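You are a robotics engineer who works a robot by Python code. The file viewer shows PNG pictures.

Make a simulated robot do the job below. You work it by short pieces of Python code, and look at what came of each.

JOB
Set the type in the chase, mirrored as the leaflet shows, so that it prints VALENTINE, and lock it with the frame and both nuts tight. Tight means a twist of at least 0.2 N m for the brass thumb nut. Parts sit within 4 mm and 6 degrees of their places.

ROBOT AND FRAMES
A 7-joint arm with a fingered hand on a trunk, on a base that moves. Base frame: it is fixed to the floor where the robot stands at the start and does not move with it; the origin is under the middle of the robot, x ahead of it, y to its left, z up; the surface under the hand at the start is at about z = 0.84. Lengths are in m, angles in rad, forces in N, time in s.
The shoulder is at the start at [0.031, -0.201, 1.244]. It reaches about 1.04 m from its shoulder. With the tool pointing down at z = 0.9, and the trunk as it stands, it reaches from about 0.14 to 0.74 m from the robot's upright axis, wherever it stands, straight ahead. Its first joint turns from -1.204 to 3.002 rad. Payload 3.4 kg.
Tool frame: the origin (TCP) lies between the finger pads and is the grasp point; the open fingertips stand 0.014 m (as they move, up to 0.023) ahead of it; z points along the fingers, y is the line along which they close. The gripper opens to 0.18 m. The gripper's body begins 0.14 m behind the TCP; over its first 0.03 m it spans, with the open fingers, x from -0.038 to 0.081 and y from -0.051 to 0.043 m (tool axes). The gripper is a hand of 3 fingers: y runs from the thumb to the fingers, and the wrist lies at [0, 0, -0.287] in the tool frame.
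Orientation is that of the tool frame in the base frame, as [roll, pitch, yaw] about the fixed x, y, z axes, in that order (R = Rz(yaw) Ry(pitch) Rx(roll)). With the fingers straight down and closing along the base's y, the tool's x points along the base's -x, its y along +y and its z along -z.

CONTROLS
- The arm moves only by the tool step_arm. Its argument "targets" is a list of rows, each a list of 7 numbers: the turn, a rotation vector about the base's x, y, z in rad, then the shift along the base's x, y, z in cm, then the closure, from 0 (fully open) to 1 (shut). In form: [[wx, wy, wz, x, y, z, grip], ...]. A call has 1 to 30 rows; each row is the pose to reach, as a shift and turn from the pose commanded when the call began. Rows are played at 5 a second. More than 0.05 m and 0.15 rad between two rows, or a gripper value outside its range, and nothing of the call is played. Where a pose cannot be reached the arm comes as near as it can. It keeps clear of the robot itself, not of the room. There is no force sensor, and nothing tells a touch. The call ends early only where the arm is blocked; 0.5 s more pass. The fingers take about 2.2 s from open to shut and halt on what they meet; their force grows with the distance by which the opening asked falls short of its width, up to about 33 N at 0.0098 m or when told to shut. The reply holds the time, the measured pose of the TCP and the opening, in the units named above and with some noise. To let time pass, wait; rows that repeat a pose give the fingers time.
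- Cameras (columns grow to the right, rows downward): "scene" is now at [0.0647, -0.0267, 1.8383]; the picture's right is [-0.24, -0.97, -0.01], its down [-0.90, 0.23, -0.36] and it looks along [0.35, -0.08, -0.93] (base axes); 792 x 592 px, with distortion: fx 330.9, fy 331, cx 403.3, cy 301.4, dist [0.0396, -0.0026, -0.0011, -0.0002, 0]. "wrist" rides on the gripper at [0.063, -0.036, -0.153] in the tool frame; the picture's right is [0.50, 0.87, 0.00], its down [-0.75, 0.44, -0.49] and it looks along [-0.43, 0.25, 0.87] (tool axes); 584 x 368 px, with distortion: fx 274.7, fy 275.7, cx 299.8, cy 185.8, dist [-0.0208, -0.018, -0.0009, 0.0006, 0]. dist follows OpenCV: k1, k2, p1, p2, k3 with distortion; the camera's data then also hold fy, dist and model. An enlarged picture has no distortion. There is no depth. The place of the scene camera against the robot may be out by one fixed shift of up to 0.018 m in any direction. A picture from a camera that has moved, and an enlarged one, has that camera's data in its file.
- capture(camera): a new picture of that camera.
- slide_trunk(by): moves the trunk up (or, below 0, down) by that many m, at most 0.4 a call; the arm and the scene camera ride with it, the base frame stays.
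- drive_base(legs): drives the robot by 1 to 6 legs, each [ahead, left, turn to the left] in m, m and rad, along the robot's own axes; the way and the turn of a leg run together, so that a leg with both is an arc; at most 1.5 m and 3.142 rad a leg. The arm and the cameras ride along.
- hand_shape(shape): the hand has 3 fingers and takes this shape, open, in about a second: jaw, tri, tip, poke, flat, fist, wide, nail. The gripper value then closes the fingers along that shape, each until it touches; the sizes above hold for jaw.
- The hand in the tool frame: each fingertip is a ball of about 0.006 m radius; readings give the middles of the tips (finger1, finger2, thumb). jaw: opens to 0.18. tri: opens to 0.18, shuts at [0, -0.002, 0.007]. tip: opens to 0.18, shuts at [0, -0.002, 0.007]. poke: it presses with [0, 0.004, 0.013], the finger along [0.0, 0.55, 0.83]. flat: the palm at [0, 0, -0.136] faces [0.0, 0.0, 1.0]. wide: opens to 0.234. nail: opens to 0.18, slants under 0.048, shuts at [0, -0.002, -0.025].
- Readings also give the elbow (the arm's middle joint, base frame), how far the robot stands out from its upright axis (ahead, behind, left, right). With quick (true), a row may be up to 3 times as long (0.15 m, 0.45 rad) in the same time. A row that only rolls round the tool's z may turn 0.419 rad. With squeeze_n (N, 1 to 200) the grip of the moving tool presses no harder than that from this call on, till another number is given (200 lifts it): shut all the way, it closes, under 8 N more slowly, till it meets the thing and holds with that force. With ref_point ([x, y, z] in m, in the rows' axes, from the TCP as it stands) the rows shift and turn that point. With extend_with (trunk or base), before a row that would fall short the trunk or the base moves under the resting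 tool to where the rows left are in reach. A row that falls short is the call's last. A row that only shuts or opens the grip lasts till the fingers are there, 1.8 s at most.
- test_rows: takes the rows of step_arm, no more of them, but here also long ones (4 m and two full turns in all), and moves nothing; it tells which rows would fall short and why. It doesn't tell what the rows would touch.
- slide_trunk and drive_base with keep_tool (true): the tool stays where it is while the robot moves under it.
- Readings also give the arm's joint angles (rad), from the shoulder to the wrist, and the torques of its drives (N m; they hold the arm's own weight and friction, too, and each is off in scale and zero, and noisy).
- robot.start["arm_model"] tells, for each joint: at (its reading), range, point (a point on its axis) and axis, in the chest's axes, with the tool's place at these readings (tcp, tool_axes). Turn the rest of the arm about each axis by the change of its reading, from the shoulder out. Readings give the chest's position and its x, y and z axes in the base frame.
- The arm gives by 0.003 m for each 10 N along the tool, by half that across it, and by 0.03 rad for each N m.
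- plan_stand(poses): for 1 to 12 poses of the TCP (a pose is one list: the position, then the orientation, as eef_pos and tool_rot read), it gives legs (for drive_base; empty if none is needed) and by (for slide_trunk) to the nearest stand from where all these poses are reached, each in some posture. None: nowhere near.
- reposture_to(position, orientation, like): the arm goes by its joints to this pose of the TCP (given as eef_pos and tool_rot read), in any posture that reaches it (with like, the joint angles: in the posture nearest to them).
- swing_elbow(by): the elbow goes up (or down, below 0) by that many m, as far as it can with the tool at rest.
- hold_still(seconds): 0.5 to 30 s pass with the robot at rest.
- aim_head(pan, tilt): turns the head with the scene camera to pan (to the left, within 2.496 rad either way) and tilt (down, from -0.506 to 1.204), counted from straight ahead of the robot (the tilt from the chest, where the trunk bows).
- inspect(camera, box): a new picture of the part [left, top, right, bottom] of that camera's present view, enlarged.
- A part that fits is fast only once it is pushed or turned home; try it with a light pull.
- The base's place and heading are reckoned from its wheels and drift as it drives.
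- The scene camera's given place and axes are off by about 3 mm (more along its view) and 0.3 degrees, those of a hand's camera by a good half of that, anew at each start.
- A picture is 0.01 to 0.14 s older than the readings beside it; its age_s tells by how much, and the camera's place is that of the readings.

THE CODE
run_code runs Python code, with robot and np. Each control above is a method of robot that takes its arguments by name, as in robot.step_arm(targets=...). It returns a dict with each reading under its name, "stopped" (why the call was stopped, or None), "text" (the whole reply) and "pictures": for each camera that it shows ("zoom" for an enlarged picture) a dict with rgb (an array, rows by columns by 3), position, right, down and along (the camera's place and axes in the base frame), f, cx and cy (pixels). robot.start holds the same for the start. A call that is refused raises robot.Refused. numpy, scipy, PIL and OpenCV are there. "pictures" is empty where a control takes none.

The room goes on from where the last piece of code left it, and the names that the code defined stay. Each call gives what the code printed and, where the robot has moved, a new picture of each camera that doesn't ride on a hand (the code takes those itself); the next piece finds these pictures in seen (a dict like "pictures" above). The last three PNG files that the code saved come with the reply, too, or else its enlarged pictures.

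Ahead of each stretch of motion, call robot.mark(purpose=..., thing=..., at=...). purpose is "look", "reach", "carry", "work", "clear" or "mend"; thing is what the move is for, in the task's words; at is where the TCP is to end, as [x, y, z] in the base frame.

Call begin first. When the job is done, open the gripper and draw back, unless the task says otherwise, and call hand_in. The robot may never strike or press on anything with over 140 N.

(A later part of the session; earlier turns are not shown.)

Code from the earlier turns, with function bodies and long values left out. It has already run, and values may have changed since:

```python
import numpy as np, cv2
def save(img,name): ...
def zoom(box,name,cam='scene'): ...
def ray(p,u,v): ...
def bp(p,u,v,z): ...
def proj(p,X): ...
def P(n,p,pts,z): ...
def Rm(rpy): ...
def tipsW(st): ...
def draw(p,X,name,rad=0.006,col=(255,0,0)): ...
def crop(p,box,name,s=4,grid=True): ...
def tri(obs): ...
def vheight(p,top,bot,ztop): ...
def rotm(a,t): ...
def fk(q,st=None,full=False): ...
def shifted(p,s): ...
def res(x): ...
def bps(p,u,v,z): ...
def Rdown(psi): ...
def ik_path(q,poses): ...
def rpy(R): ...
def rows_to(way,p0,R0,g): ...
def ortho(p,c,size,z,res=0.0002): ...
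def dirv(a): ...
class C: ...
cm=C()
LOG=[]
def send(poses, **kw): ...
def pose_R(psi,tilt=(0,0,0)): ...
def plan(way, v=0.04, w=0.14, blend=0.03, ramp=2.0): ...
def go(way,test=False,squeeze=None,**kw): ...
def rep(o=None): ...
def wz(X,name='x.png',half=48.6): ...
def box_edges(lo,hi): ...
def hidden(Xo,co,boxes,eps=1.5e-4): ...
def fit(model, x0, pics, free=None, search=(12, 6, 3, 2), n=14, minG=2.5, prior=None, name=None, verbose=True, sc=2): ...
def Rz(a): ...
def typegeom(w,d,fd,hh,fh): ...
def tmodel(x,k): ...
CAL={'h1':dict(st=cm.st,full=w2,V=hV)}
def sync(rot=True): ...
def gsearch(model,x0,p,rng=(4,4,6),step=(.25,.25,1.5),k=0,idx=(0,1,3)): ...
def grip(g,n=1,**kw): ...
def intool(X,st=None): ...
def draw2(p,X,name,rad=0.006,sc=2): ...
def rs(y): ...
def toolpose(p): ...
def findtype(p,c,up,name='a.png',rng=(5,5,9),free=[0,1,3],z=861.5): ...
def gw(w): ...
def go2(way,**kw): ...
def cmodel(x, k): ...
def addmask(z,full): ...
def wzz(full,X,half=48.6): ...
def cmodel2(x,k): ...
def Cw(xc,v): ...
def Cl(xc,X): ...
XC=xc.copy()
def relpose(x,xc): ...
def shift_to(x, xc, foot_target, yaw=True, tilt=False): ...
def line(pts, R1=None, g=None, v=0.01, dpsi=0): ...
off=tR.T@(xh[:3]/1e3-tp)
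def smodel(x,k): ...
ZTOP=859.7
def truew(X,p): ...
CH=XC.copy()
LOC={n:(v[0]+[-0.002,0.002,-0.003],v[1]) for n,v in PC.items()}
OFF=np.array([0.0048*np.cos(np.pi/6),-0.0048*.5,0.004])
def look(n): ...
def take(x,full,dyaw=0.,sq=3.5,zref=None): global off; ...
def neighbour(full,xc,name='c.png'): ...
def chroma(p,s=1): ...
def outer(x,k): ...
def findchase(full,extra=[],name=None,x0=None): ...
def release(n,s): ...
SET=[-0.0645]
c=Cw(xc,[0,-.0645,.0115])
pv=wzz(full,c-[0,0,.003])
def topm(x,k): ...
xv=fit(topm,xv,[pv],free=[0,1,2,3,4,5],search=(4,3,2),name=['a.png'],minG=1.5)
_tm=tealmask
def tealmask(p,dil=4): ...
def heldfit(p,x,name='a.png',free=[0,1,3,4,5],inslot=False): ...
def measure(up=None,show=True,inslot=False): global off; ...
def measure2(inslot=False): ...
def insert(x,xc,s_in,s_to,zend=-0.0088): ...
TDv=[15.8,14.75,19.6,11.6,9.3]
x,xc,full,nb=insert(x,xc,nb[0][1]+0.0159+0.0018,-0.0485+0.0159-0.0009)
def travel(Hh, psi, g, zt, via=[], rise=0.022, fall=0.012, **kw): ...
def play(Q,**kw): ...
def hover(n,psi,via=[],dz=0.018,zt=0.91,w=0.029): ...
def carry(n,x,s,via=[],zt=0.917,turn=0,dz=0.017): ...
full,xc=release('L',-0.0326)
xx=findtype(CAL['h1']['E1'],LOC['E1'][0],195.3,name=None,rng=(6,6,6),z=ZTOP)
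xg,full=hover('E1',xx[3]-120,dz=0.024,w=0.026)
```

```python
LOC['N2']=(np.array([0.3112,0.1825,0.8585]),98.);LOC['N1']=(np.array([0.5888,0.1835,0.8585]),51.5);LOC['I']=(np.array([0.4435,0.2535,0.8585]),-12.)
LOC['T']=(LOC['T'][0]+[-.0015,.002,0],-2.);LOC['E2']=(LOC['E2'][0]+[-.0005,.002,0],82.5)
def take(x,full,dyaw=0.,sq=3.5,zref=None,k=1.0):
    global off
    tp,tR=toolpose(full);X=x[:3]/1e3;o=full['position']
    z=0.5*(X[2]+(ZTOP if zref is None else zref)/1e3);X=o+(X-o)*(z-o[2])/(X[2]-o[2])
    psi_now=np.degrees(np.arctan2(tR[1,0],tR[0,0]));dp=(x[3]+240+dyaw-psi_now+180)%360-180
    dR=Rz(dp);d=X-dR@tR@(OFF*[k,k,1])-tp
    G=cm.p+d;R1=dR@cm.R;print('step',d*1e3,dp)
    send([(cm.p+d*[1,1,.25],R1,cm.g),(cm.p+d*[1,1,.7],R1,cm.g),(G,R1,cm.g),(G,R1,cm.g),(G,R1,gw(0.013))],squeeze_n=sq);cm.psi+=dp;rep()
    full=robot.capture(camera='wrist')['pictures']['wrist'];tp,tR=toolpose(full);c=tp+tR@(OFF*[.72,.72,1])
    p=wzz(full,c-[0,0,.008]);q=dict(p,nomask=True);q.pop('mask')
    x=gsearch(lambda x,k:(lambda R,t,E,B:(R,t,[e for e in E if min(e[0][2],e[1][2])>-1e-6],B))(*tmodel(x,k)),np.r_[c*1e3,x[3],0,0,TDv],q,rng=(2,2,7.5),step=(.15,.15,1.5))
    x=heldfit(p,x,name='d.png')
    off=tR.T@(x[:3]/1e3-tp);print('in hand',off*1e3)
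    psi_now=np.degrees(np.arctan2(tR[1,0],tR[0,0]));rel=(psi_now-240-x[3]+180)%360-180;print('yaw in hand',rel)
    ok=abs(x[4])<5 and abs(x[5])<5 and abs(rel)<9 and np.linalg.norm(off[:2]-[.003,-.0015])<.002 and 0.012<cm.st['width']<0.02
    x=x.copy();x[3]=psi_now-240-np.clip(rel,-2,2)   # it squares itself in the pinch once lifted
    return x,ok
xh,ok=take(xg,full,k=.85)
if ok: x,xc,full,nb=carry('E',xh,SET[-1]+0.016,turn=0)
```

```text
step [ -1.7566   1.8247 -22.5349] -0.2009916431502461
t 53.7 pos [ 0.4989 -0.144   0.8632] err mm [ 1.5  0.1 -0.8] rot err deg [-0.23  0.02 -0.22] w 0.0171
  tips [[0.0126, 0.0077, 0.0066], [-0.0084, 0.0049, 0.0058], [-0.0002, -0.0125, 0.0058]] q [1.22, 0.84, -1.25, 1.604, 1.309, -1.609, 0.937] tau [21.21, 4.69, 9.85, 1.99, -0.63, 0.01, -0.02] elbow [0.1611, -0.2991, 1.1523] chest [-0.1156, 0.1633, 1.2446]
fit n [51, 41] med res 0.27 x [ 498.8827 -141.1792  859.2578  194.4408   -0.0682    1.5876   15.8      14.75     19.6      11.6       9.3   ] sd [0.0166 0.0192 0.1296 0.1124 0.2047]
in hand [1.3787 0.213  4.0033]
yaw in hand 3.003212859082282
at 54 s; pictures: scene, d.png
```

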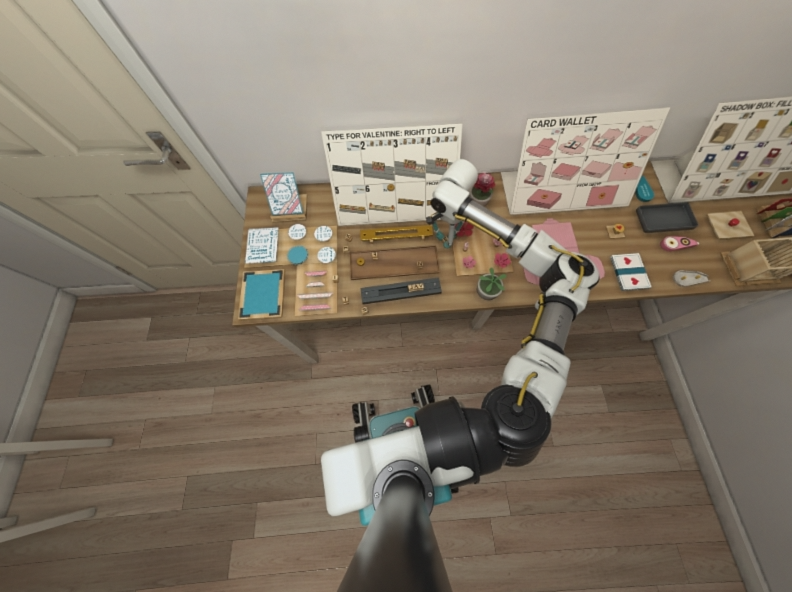

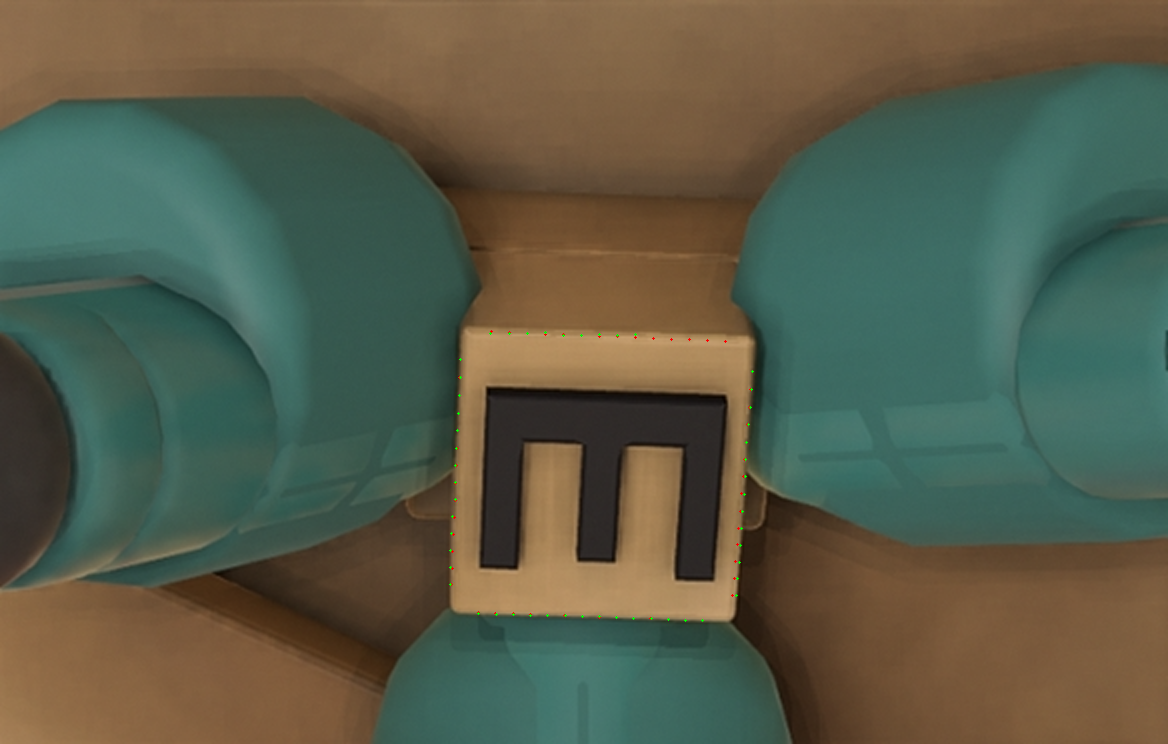

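```python
x,xc,full,nb=carry('E',xh,SET[-1]+0.016,turn=0)
```

```text
25 rows: every row is in reach
t 59.1 pos [0.3518 0.0395 0.8978] err mm [ 1.8 -1.  -0.1] rot err deg [ 0.06  0.2  -0.07] w 0.0147
  tips [[0.0113, 0.007, 0.0071], [-0.0084, 0.0055, 0.0062], [0.0001, -0.012, 0.0063]] q [1.309, 0.792, -1.401, 2.187, 1.377, -1.655, -1.194] tau [18.19, 2.49, 9.32, 1.53, -0.76, 0.09, -0.07] elbow [0.1785, -0.2841, 1.1649] chest [-0.1164, 0.1636, 1.2448]
fit n [56, 34] med res 0.29 x [348.5681  35.0794 895.2712  -3.3042   0.6482  -1.8851  15.8     14.75    19.6     11.6      9.3   ] sd [0.0153 0.0185 0.1225 0.0882 0.1726]
in hand [ 2.1818 -0.4711  3.9995] tool by cam - cmd [ 0.2 -1.8  0.2]
fit n [96, 51, 74, 51] med res 0.23 x [350.7171  50.8074 857.6916  -5.449    0.       0.     257.1703  51.1698 144.6181  20.2434   1.4263] sd [0.0104 0.0964 0.0676 0.0081]
foot in chase mm [  0.02 -15.56  16.69] top [ -0.65 -15.86  37.58] rot [ 0.79 -1.83  2.14]
neighbour top in chase [ -0.21 -32.41  11.5 ] yaw 0.1
at 59 s; pictures: scene, a.png, b.png, c.png
```

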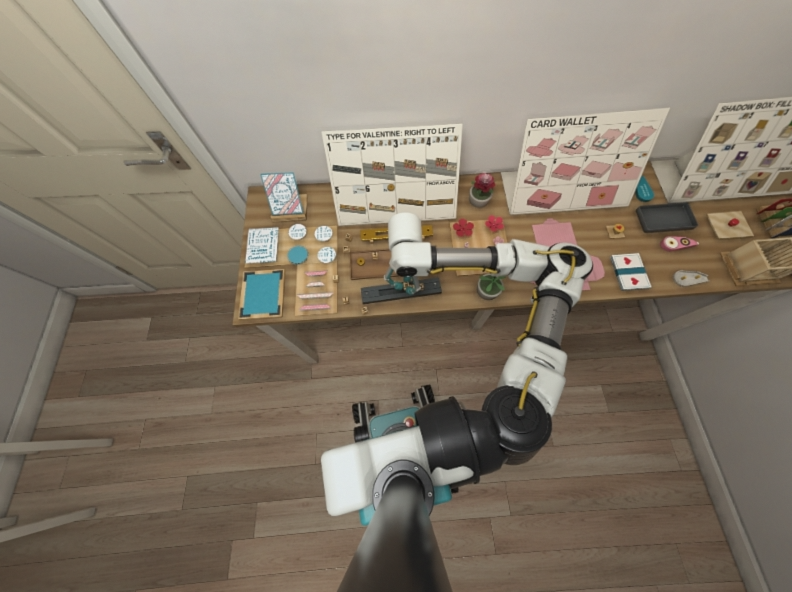

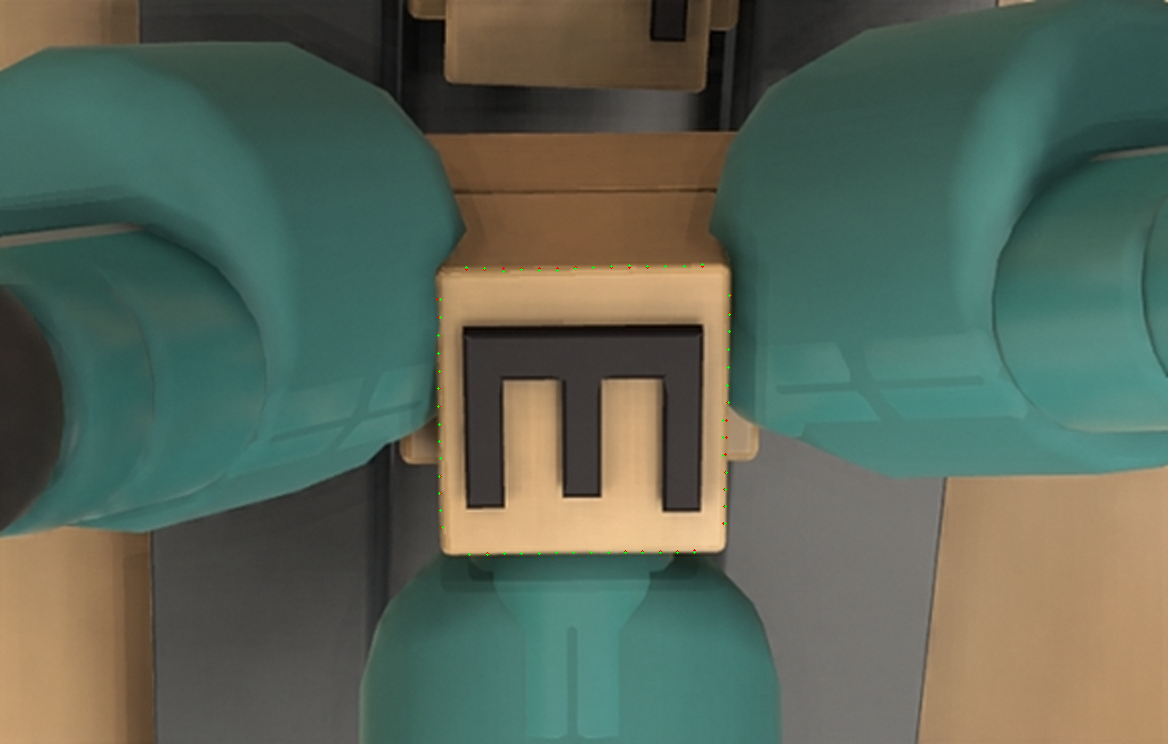

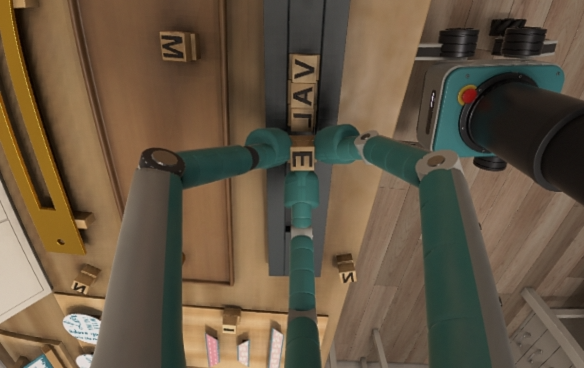

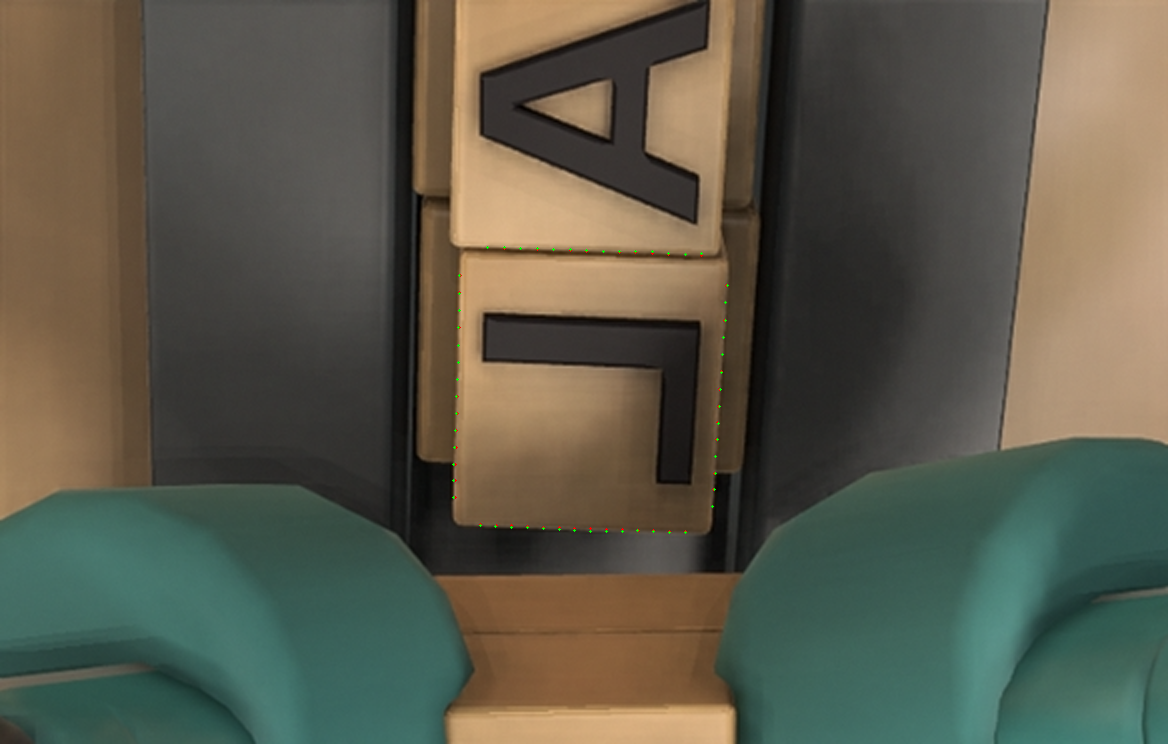

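```python
def insert(x,xc,s_in,s_to,zend=-0.0088):
    x=x.copy();x[4:6]*=.8
    f=lambda v:shift_to(x,xc,v,tilt=True)
    P0,R1,dp=f([0,s_in,0.004]);P1=f([0,s_in,-0.0045])[0];P2=f([0,(s_in+s_to)/2,zend+.0008])[0];P3=f([0,s_to,zend])[0]
    g=cm.g;rows=[np.r_[P0[:2],cm.p[2]-.002],P0+[0,0,.003],(P0+P1)/2,P1,P2,P3]
    send([(q,R1,g) for q in rows]);cm.psi+=dp;rep()
    return measure2(True)
x,xc,full,nb=insert(x,xc,nb[0][1]+0.016+0.0018,nb[0][1]+0.016-0.0015)
```

```text
t 60.7 pos [0.3519 0.04   0.8723] err mm [ 1.3  1.6 -0.1] rot err deg [ 0.47 -0.02 -0.17] w 0.015
  tips [[0.0116, 0.0086, 0.0071], [-0.0087, 0.0054, 0.006], [0.0001, -0.012, 0.0063]] q [1.271, 0.784, -1.422, 2.15, 1.346, -1.632, -1.178] tau [17.38, 3.46, 8.84, 2.08, -0.54, -0.44, -0.08] elbow [0.1805, -0.2822, 1.1518] chest [-0.1165, 0.164, 1.2448]
fit n [56] med res 0.27 x [348.8624  34.6747 869.1549  -6.0415   0.       0.      15.8     14.75    19.6     11.6      9.3   ] sd [0.0163 0.0157 0.1889]
in hand [ 1.8867 -0.2761  3.9999] tool by cam - cmd [ 0.1 -0.5 -0.5]
fit n [85, 38, 73, 62] med res 0.20 x [350.5685  50.9332 856.8211  -5.4403   0.       0.     257.1703  51.1698 144.6181  20.2434   1.4263] sd [0.0101 0.0957 0.054  0.0065]
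foot in chase mm [ -0.16 -16.35  -8.57] top [ -0.16 -16.35  12.33] rot [ 0.   0.  -0.6]
neighbour top in chase [ -0.32 -32.66  11.5 ] yaw 0.2
at 61 s; pictures: scene, a.png, b.png, c.png
```

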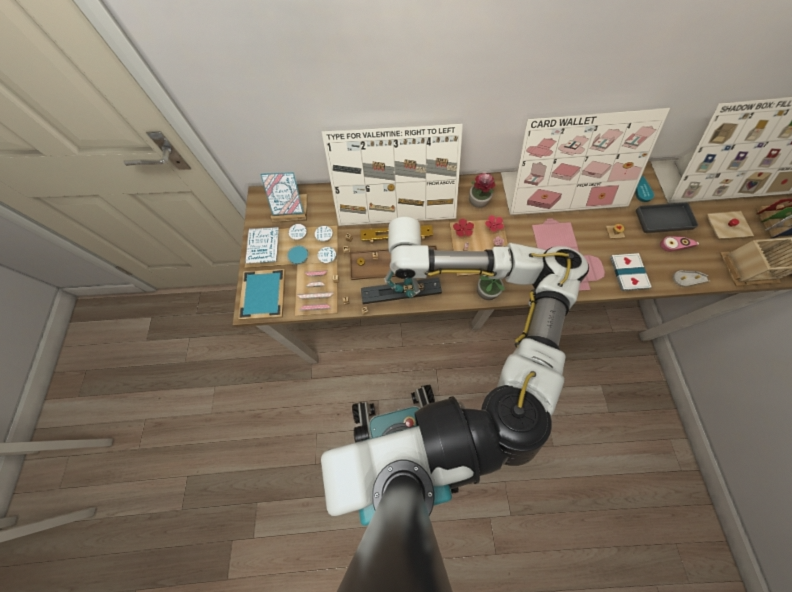

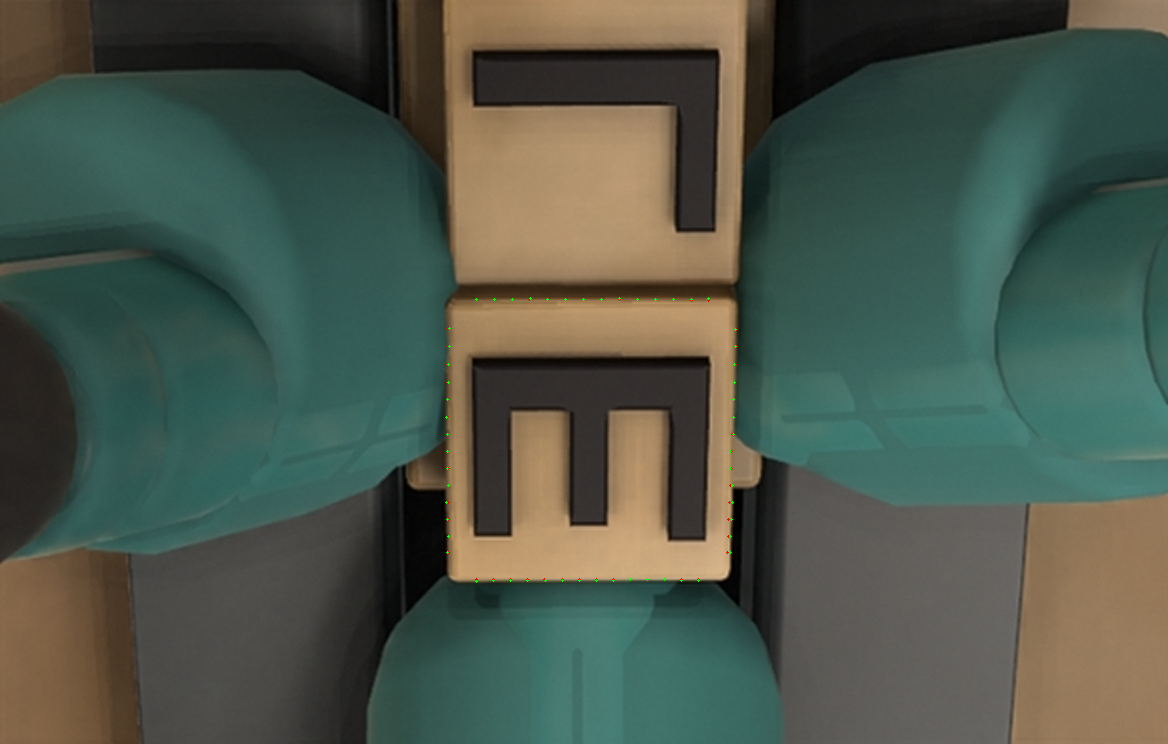

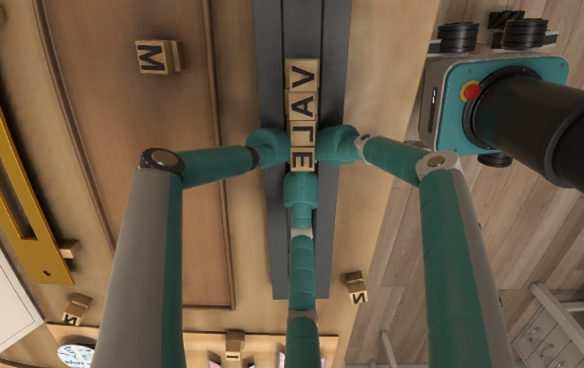

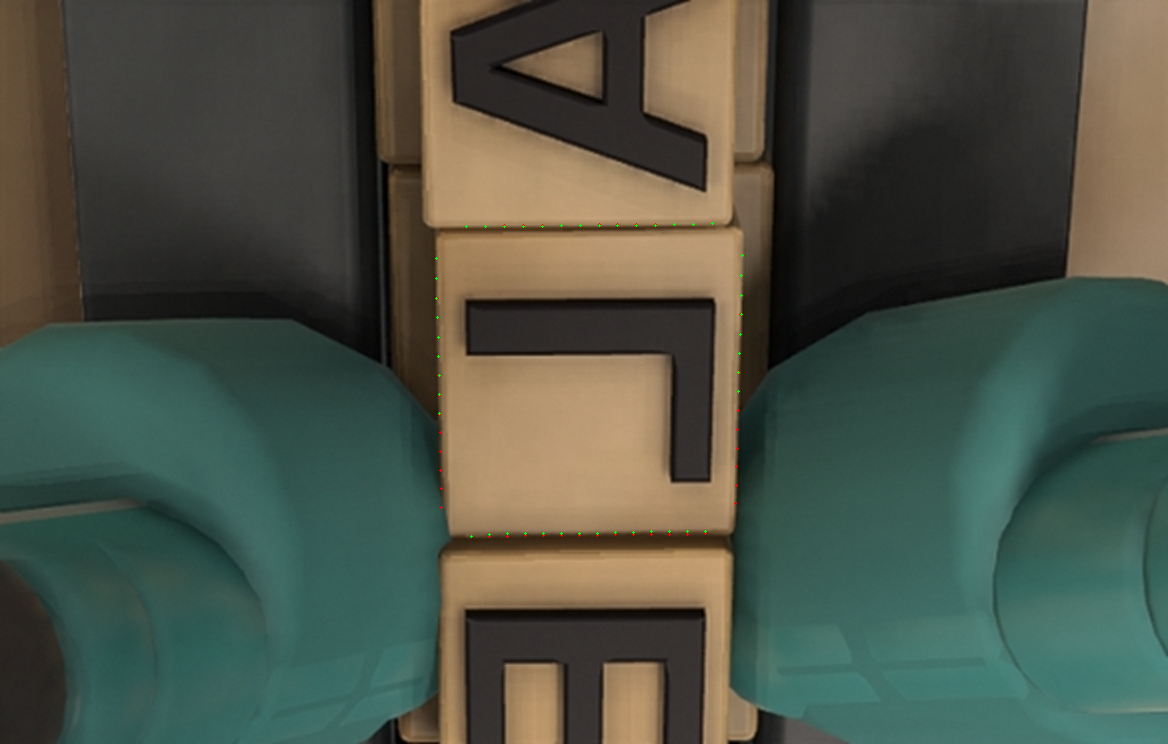

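```python
SET[-1]=nb[0][1]
full,xc=release('E',SET[-1]+0.0159)
xg,full=hover('N2',338.,dz=0.02,w=0.027)
```

```text
fit n [86, 71, 72, 61] med res 0.24 x [349.309   51.6452 857.0535  -5.4329   0.       0.     257.1703  51.1698 144.6181  20.2434   1.4263] sd [0.0109 0.0964 0.0528 0.0074]
neighbour top in chase [ -0.12 -16.3   11.5 ] yaw 0.1
height by size -1.5
19 rows: every row is in reach
t 66.4 pos [0.306  0.1825 0.8823] err mm [-0.4  0.7 -0.2] rot err deg [-0.22  0.46 -0.34] w 0.0247
  tips [[0.0175, 0.0101, 0.0065], [-0.0169, 0.0096, 0.0084], [0.0002, -0.0196, 0.0079]] q [1.361, 0.469, -1.536, 2.159, 1.353, -1.634, -2.644] tau [19.39, 0.62, 9.52, 1.85, -0.75, 0.1, 0.03] elbow [0.2477, -0.1739, 1.1577] chest [-0.1153, 0.1651, 1.245]
fit n [177] med res 0.52 x [311.4933 179.2605 859.7     97.2293   0.       0.      15.8     14.75    19.6     11.6      9.3   ] sd [0.0143 0.0127 0.1108]
fit n [177] med res 0.49 x [311.7352 179.3284 860.3468  97.2249   0.       0.      15.8     14.75    19.6     11.6      9.3   ] sd [0.0579 0.0162 0.1611 0.0991]
type in tool [ 3.6017 -0.2895 22.9532] yaw 97.22493057631411 tool-cmd [ 0.2 -0.8 -0.4]
at 66 s; pictures: scene, c.png, a.png, b.png
```

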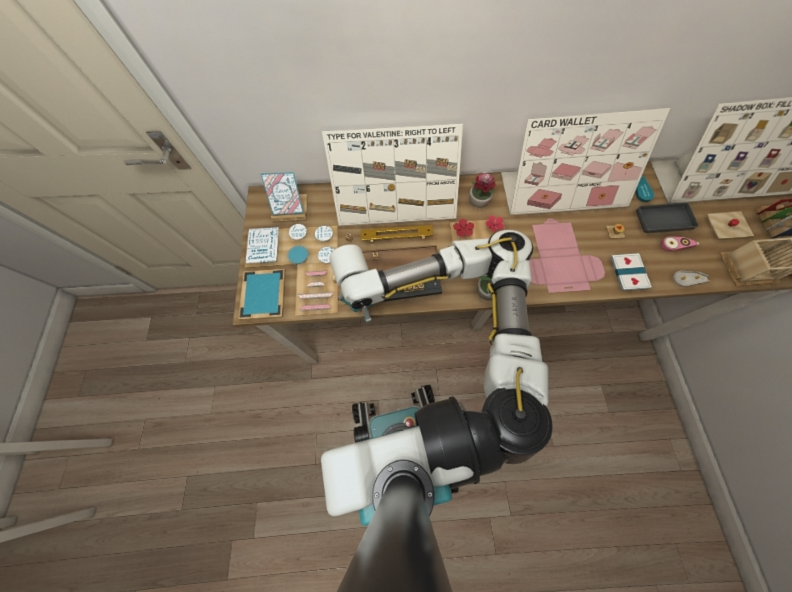

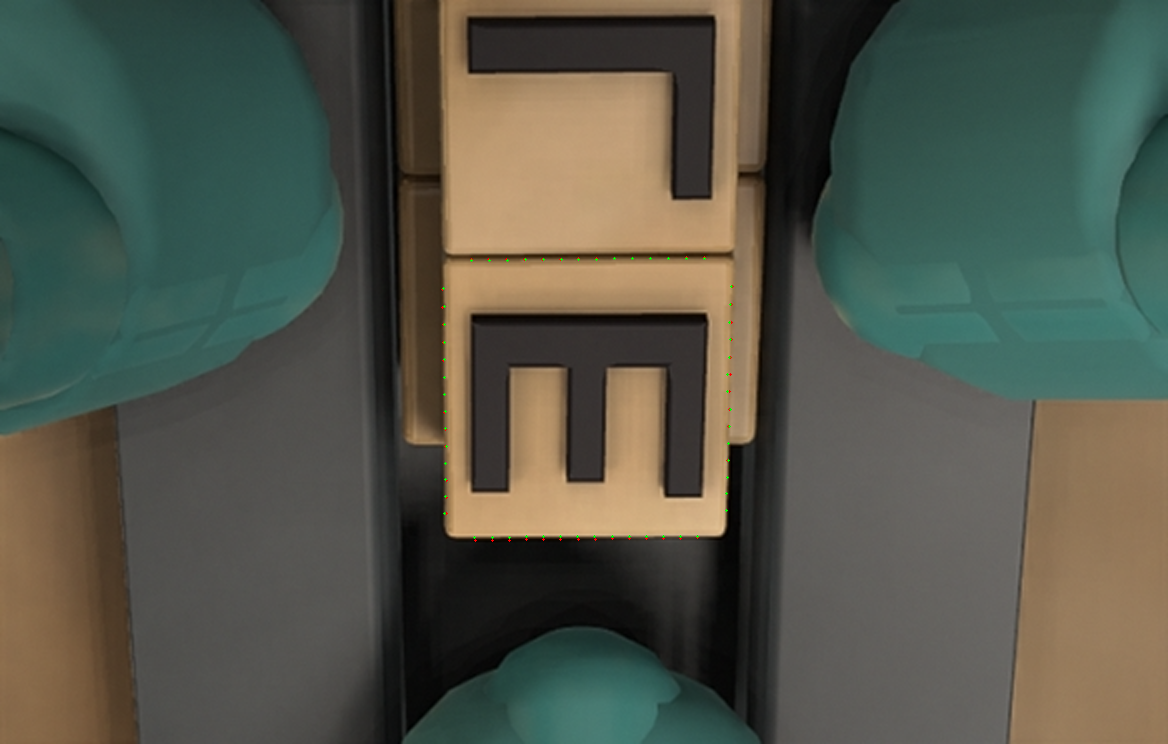

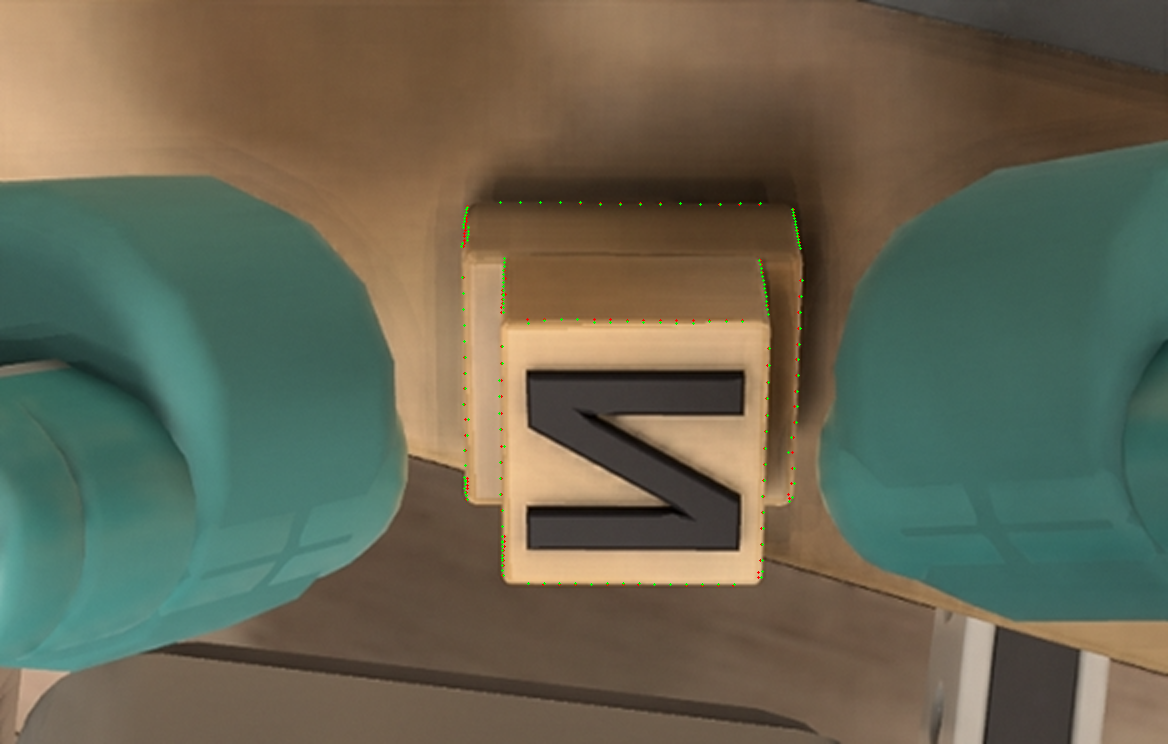

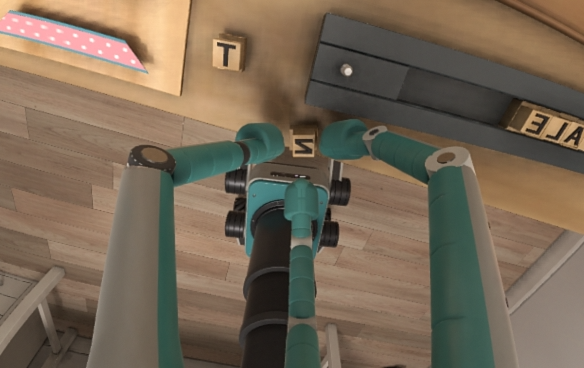

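```python
def relocate(n,full,name=None):
    X,up=LOC[n];p=wzz(full,X-[0,0,.01]);xx=findtype(p,X,up,name=name,rng=(6,6,6),z=ZTOP);LOC[n]=(truew(xx[:3]/1e3,full),xx[3]);print(n,LOC[n],X)
relocate('T',full)
xh,ok=take(xg,full,k=1.1)
if ok: x,xc,full,nb=carry('N',xh,SET[-1]+0.016)
```

```text
fit n [183] med res 0.47 x [360.7882 231.5804 859.7     -1.7919   0.       0.      15.8     14.75    19.6     11.6      9.3   ] sd [0.0111 0.0135 0.1346]
T (array([0.359 , 0.2321, 0.8585]), np.float64(-1.791932476005835)) [0.3604 0.2343 0.8585]
step [ -2.0461  -1.8756 -19.2555] -0.49808611727394236
t 68.4 pos [0.3038 0.1795 0.8625] err mm [-0.6 -0.5 -0.7] rot err deg [-0.15  0.31 -0.19] w 0.0141
  tips [[0.0123, 0.009, 0.0074], [-0.0068, 0.0044, 0.0064], [0.0004, -0.0111, 0.0074]] q [1.332, 0.475, -1.564, 2.157, 1.304, -1.613, -2.639] tau [19.66, 0.28, 9.43, 2.05, -0.65, -0.01, -0.02] elbow [0.244, -0.1773, 1.1478] chest [-0.1154, 0.1651, 1.245]
fit n [56, 29] med res 0.23 x [309.1845 177.3752 859.4033  96.838    2.1721  -0.1693  15.8     14.75    19.6     11.6      9.3   ] sd [0.0156 0.0146 0.1086 0.1205 0.0726]
in hand [3.4453 0.6801 4.0146]
yaw in hand 0.3988864753393955
at 68 s; pictures: scene, d.png
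```

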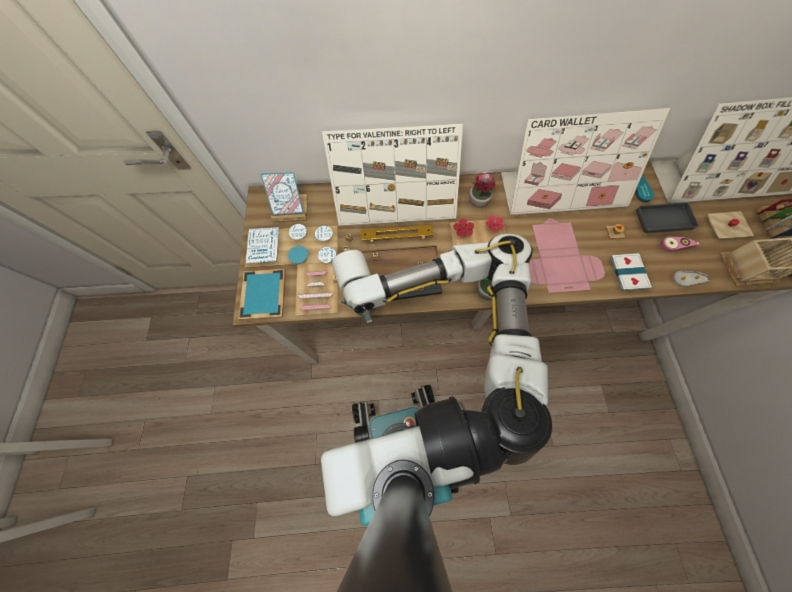

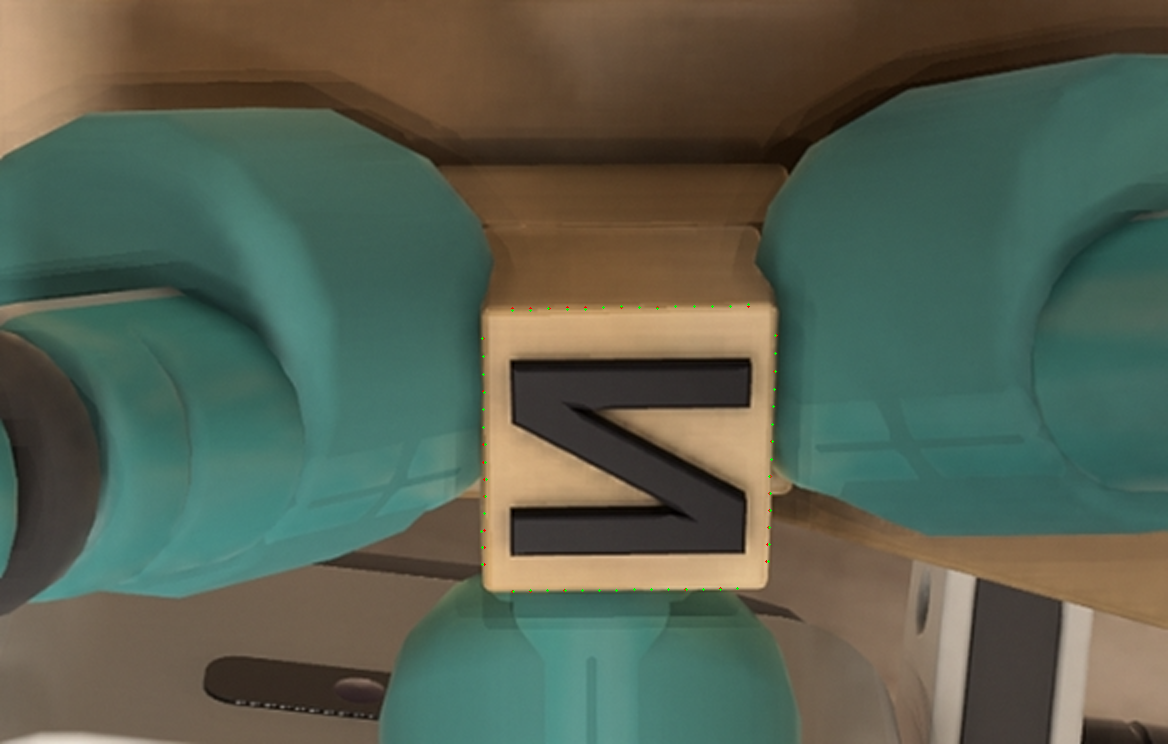

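```python
def recentre():
    global off
    u=np.array([np.cos(np.pi/6),-.5,0]);w=np.array([.5,np.cos(np.pi/6),0])
    off=u*(off@u+.0006)+w*(.3*(off@w))+[0,0,off[2]]
recentre()
x,xc,full,nb=carry('N',xh,SET[-1]+0.016)
def rowfit(full,xc,name=['a.png']):
    # along-slot places of all set letters from their top faces
    n=len(SET);pics=[wzz(full,Cw(xc,[0,s,.0115])) for s in SET[::2]]
    out=[]
    for i,s in enumerate(SET):
        c=Cw(xc,[0,s,.0115]);p=wzz(full,c)
        m=lambda x,k:(lambda R,t,E,B:(R,t,[e for e in E if min(e[0][2],e[1][2])>-1e-6],B))(*tmodel(x,k))
        try:
            xx=gsearch(m,np.r_[c*1e3,xc[3],0,0,TDv],p,rng=(1,1.5,1.5),step=(.1,.1,1.5));xx=fit(m,xx,[p],free=[0,1,3],search=(3,2),minG=1.5,verbose=False)
            out.append(np.r_[Cl(xc,xx[:3]/1e3)[:2]*1e3,xx[3]-xc[3]])
        except Exception as e: out.append([np.nan]*3)
    out=np.array(out);print(out.round(2).T,'pitch',np.diff(out[:,1]).round(2));return out
rowfit(full,xc)
```

```text
18 rows: every row is in reach
t 72.5 pos [0.3524 0.0594 0.8971] err mm [ 0.9  0.7 -0.8] rot err deg [ 0.47  0.27 -0.21] w 0.0137
  tips [[0.0131, 0.0081, 0.0069], [-0.0068, 0.0044, 0.0064], [-0.0005, -0.0122, 0.0068]] q [1.321, 0.75, -1.408, 2.171, 1.381, -1.655, -1.136] tau [18.42, 1.35, 9.38, 1.31, -0.72, 0.08, -0.07] elbow [0.1901, -0.2702, 1.1633] chest [-0.1162, 0.1645, 1.2435]
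fit n [55, 25] med res 0.22 x [349.4839  53.5826 894.6953  -2.9747   0.262   -0.6982  15.8     14.75    19.6     11.6      9.3   ] sd [0.0146 0.016  0.1323 0.0757 0.1699]
in hand [ 3.7679 -0.1562  4.0216] tool by cam - cmd [ 0.9 -0.4 -0.4]
fit n [89, 60, 73, 66] med res 0.27 x [350.8468  52.4168 857.8331  -5.4483   0.       0.     257.1703  51.1698 144.6181  20.2434   1.4263] sd [0.0101 0.0955 0.0705 0.0071]
foot in chase mm [-1.22  1.15 15.96] top [-1.47  1.03 36.86] rot [ 0.31 -0.68  2.47]
neighbour top in chase [ -0.17 -16.52  11.5 ] yaw -0.6
[[ -0.21   0.32  -0.25  -0.19]
 [-63.91 -48.25 -32.46 -16.29]
 [ -0.06   0.24   0.06  -0.34]] pitch [15.66 15.79 16.17]
at 73 s; pictures: scene, a.png, b.png, c.png
```

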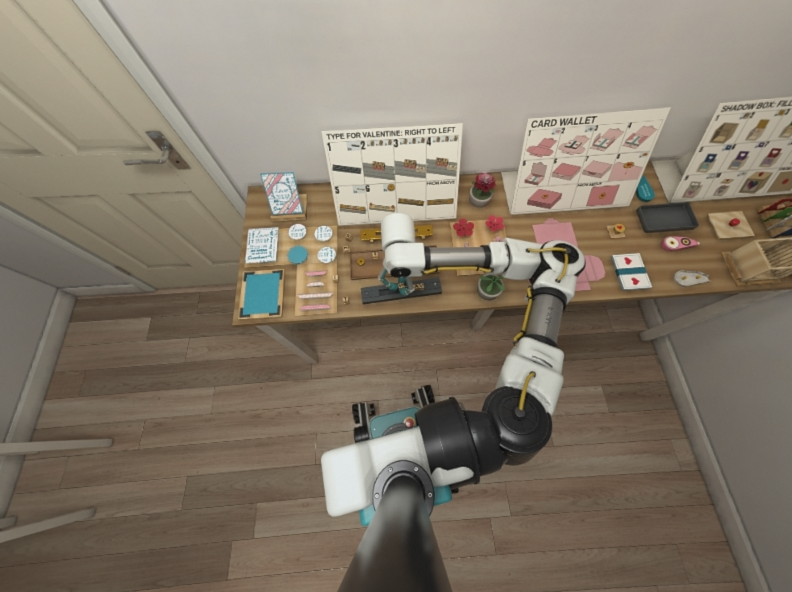

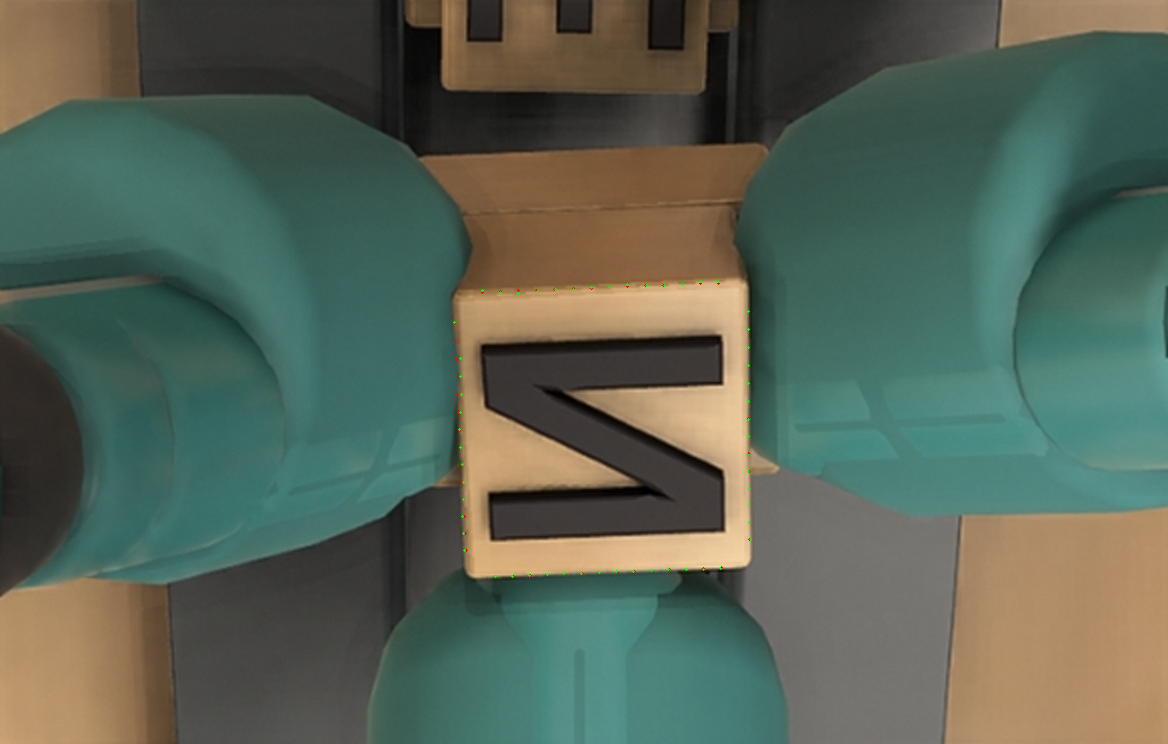

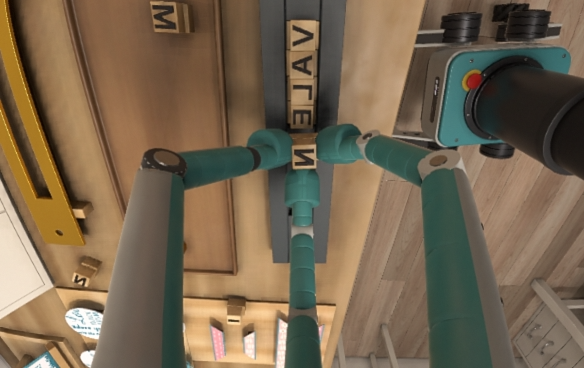

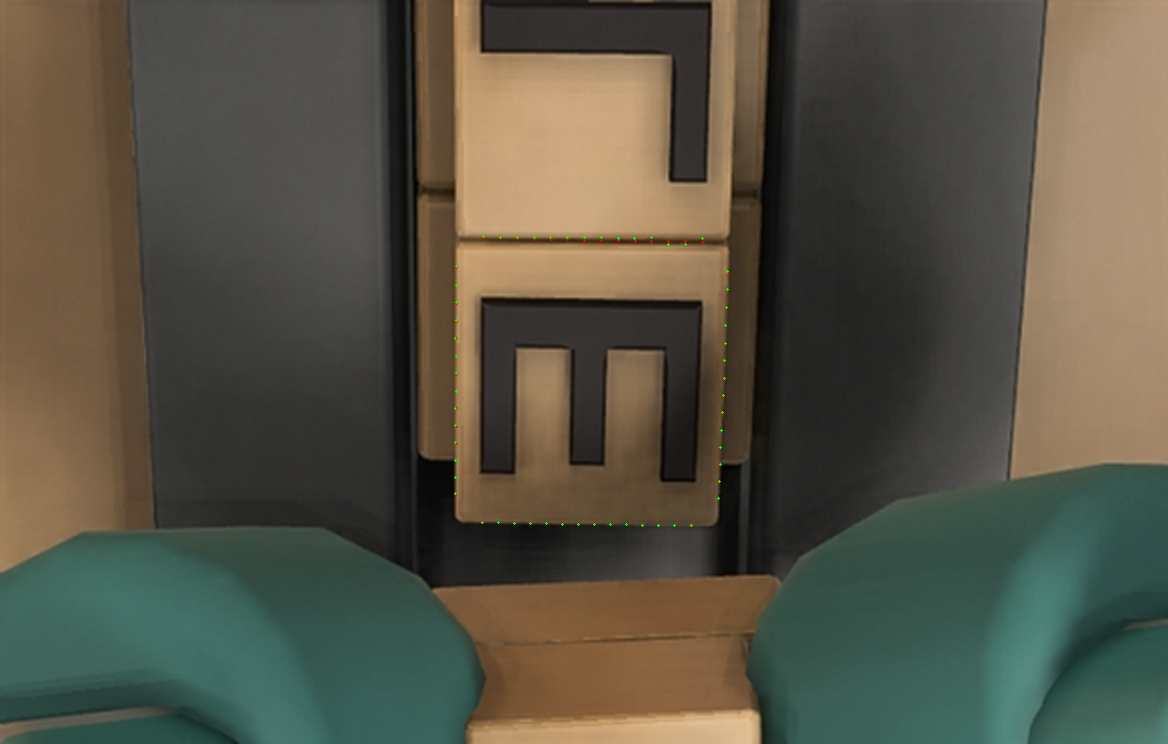

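```python
x,xc,full,nb=insert(x,xc,nb[0][1]+0.016+0.0018,nb[0][1]+0.016-0.0016)
```

```text
t 74.3 pos [0.3532 0.0557 0.8726] err mm [ 0.3  0.4 -0.5] rot err deg [ 0.29  0.33 -0.2 ] w 0.0133
  tips [[0.0131, 0.0081, 0.0069], [-0.0077, 0.0052, 0.0056], [-0.0005, -0.0122, 0.0068]] q [1.283, 0.749, -1.431, 2.145, 1.337, -1.63, -1.114] tau [17.47, 3.5, 8.38, 1.97, -0.2, -0.69, -0.03] elbow [0.1883, -0.2718, 1.1506] chest [-0.1162, 0.1649, 1.2435]
fit n [56] med res 0.26 x [349.4561  51.1992 869.1736  -5.5586   0.       0.      15.8     14.75    19.6     11.6      9.3   ] sd [0.0144 0.0162 0.201 ]
in hand [3.0746 0.2983 4.0239] tool by cam - cmd [-0.3 -0.3 -1.2]
fit n [77, 54, 75, 62] med res 0.31 x [349.8451  51.3187 856.8828  -5.5035   0.       0.     257.1703  51.1698 144.6181  20.2434   1.4263] sd [0.0102 0.0892 0.0569 0.0071]
foot in chase mm [-0.38 -0.16 -8.61] top [-0.38 -0.16 12.29] rot [ 0.    0.   -0.06]
neighbour top in chase [ -0.3 -16.6  11.5] yaw 0.3
at 74 s; pictures: scene, a.png, b.png, c.png
```

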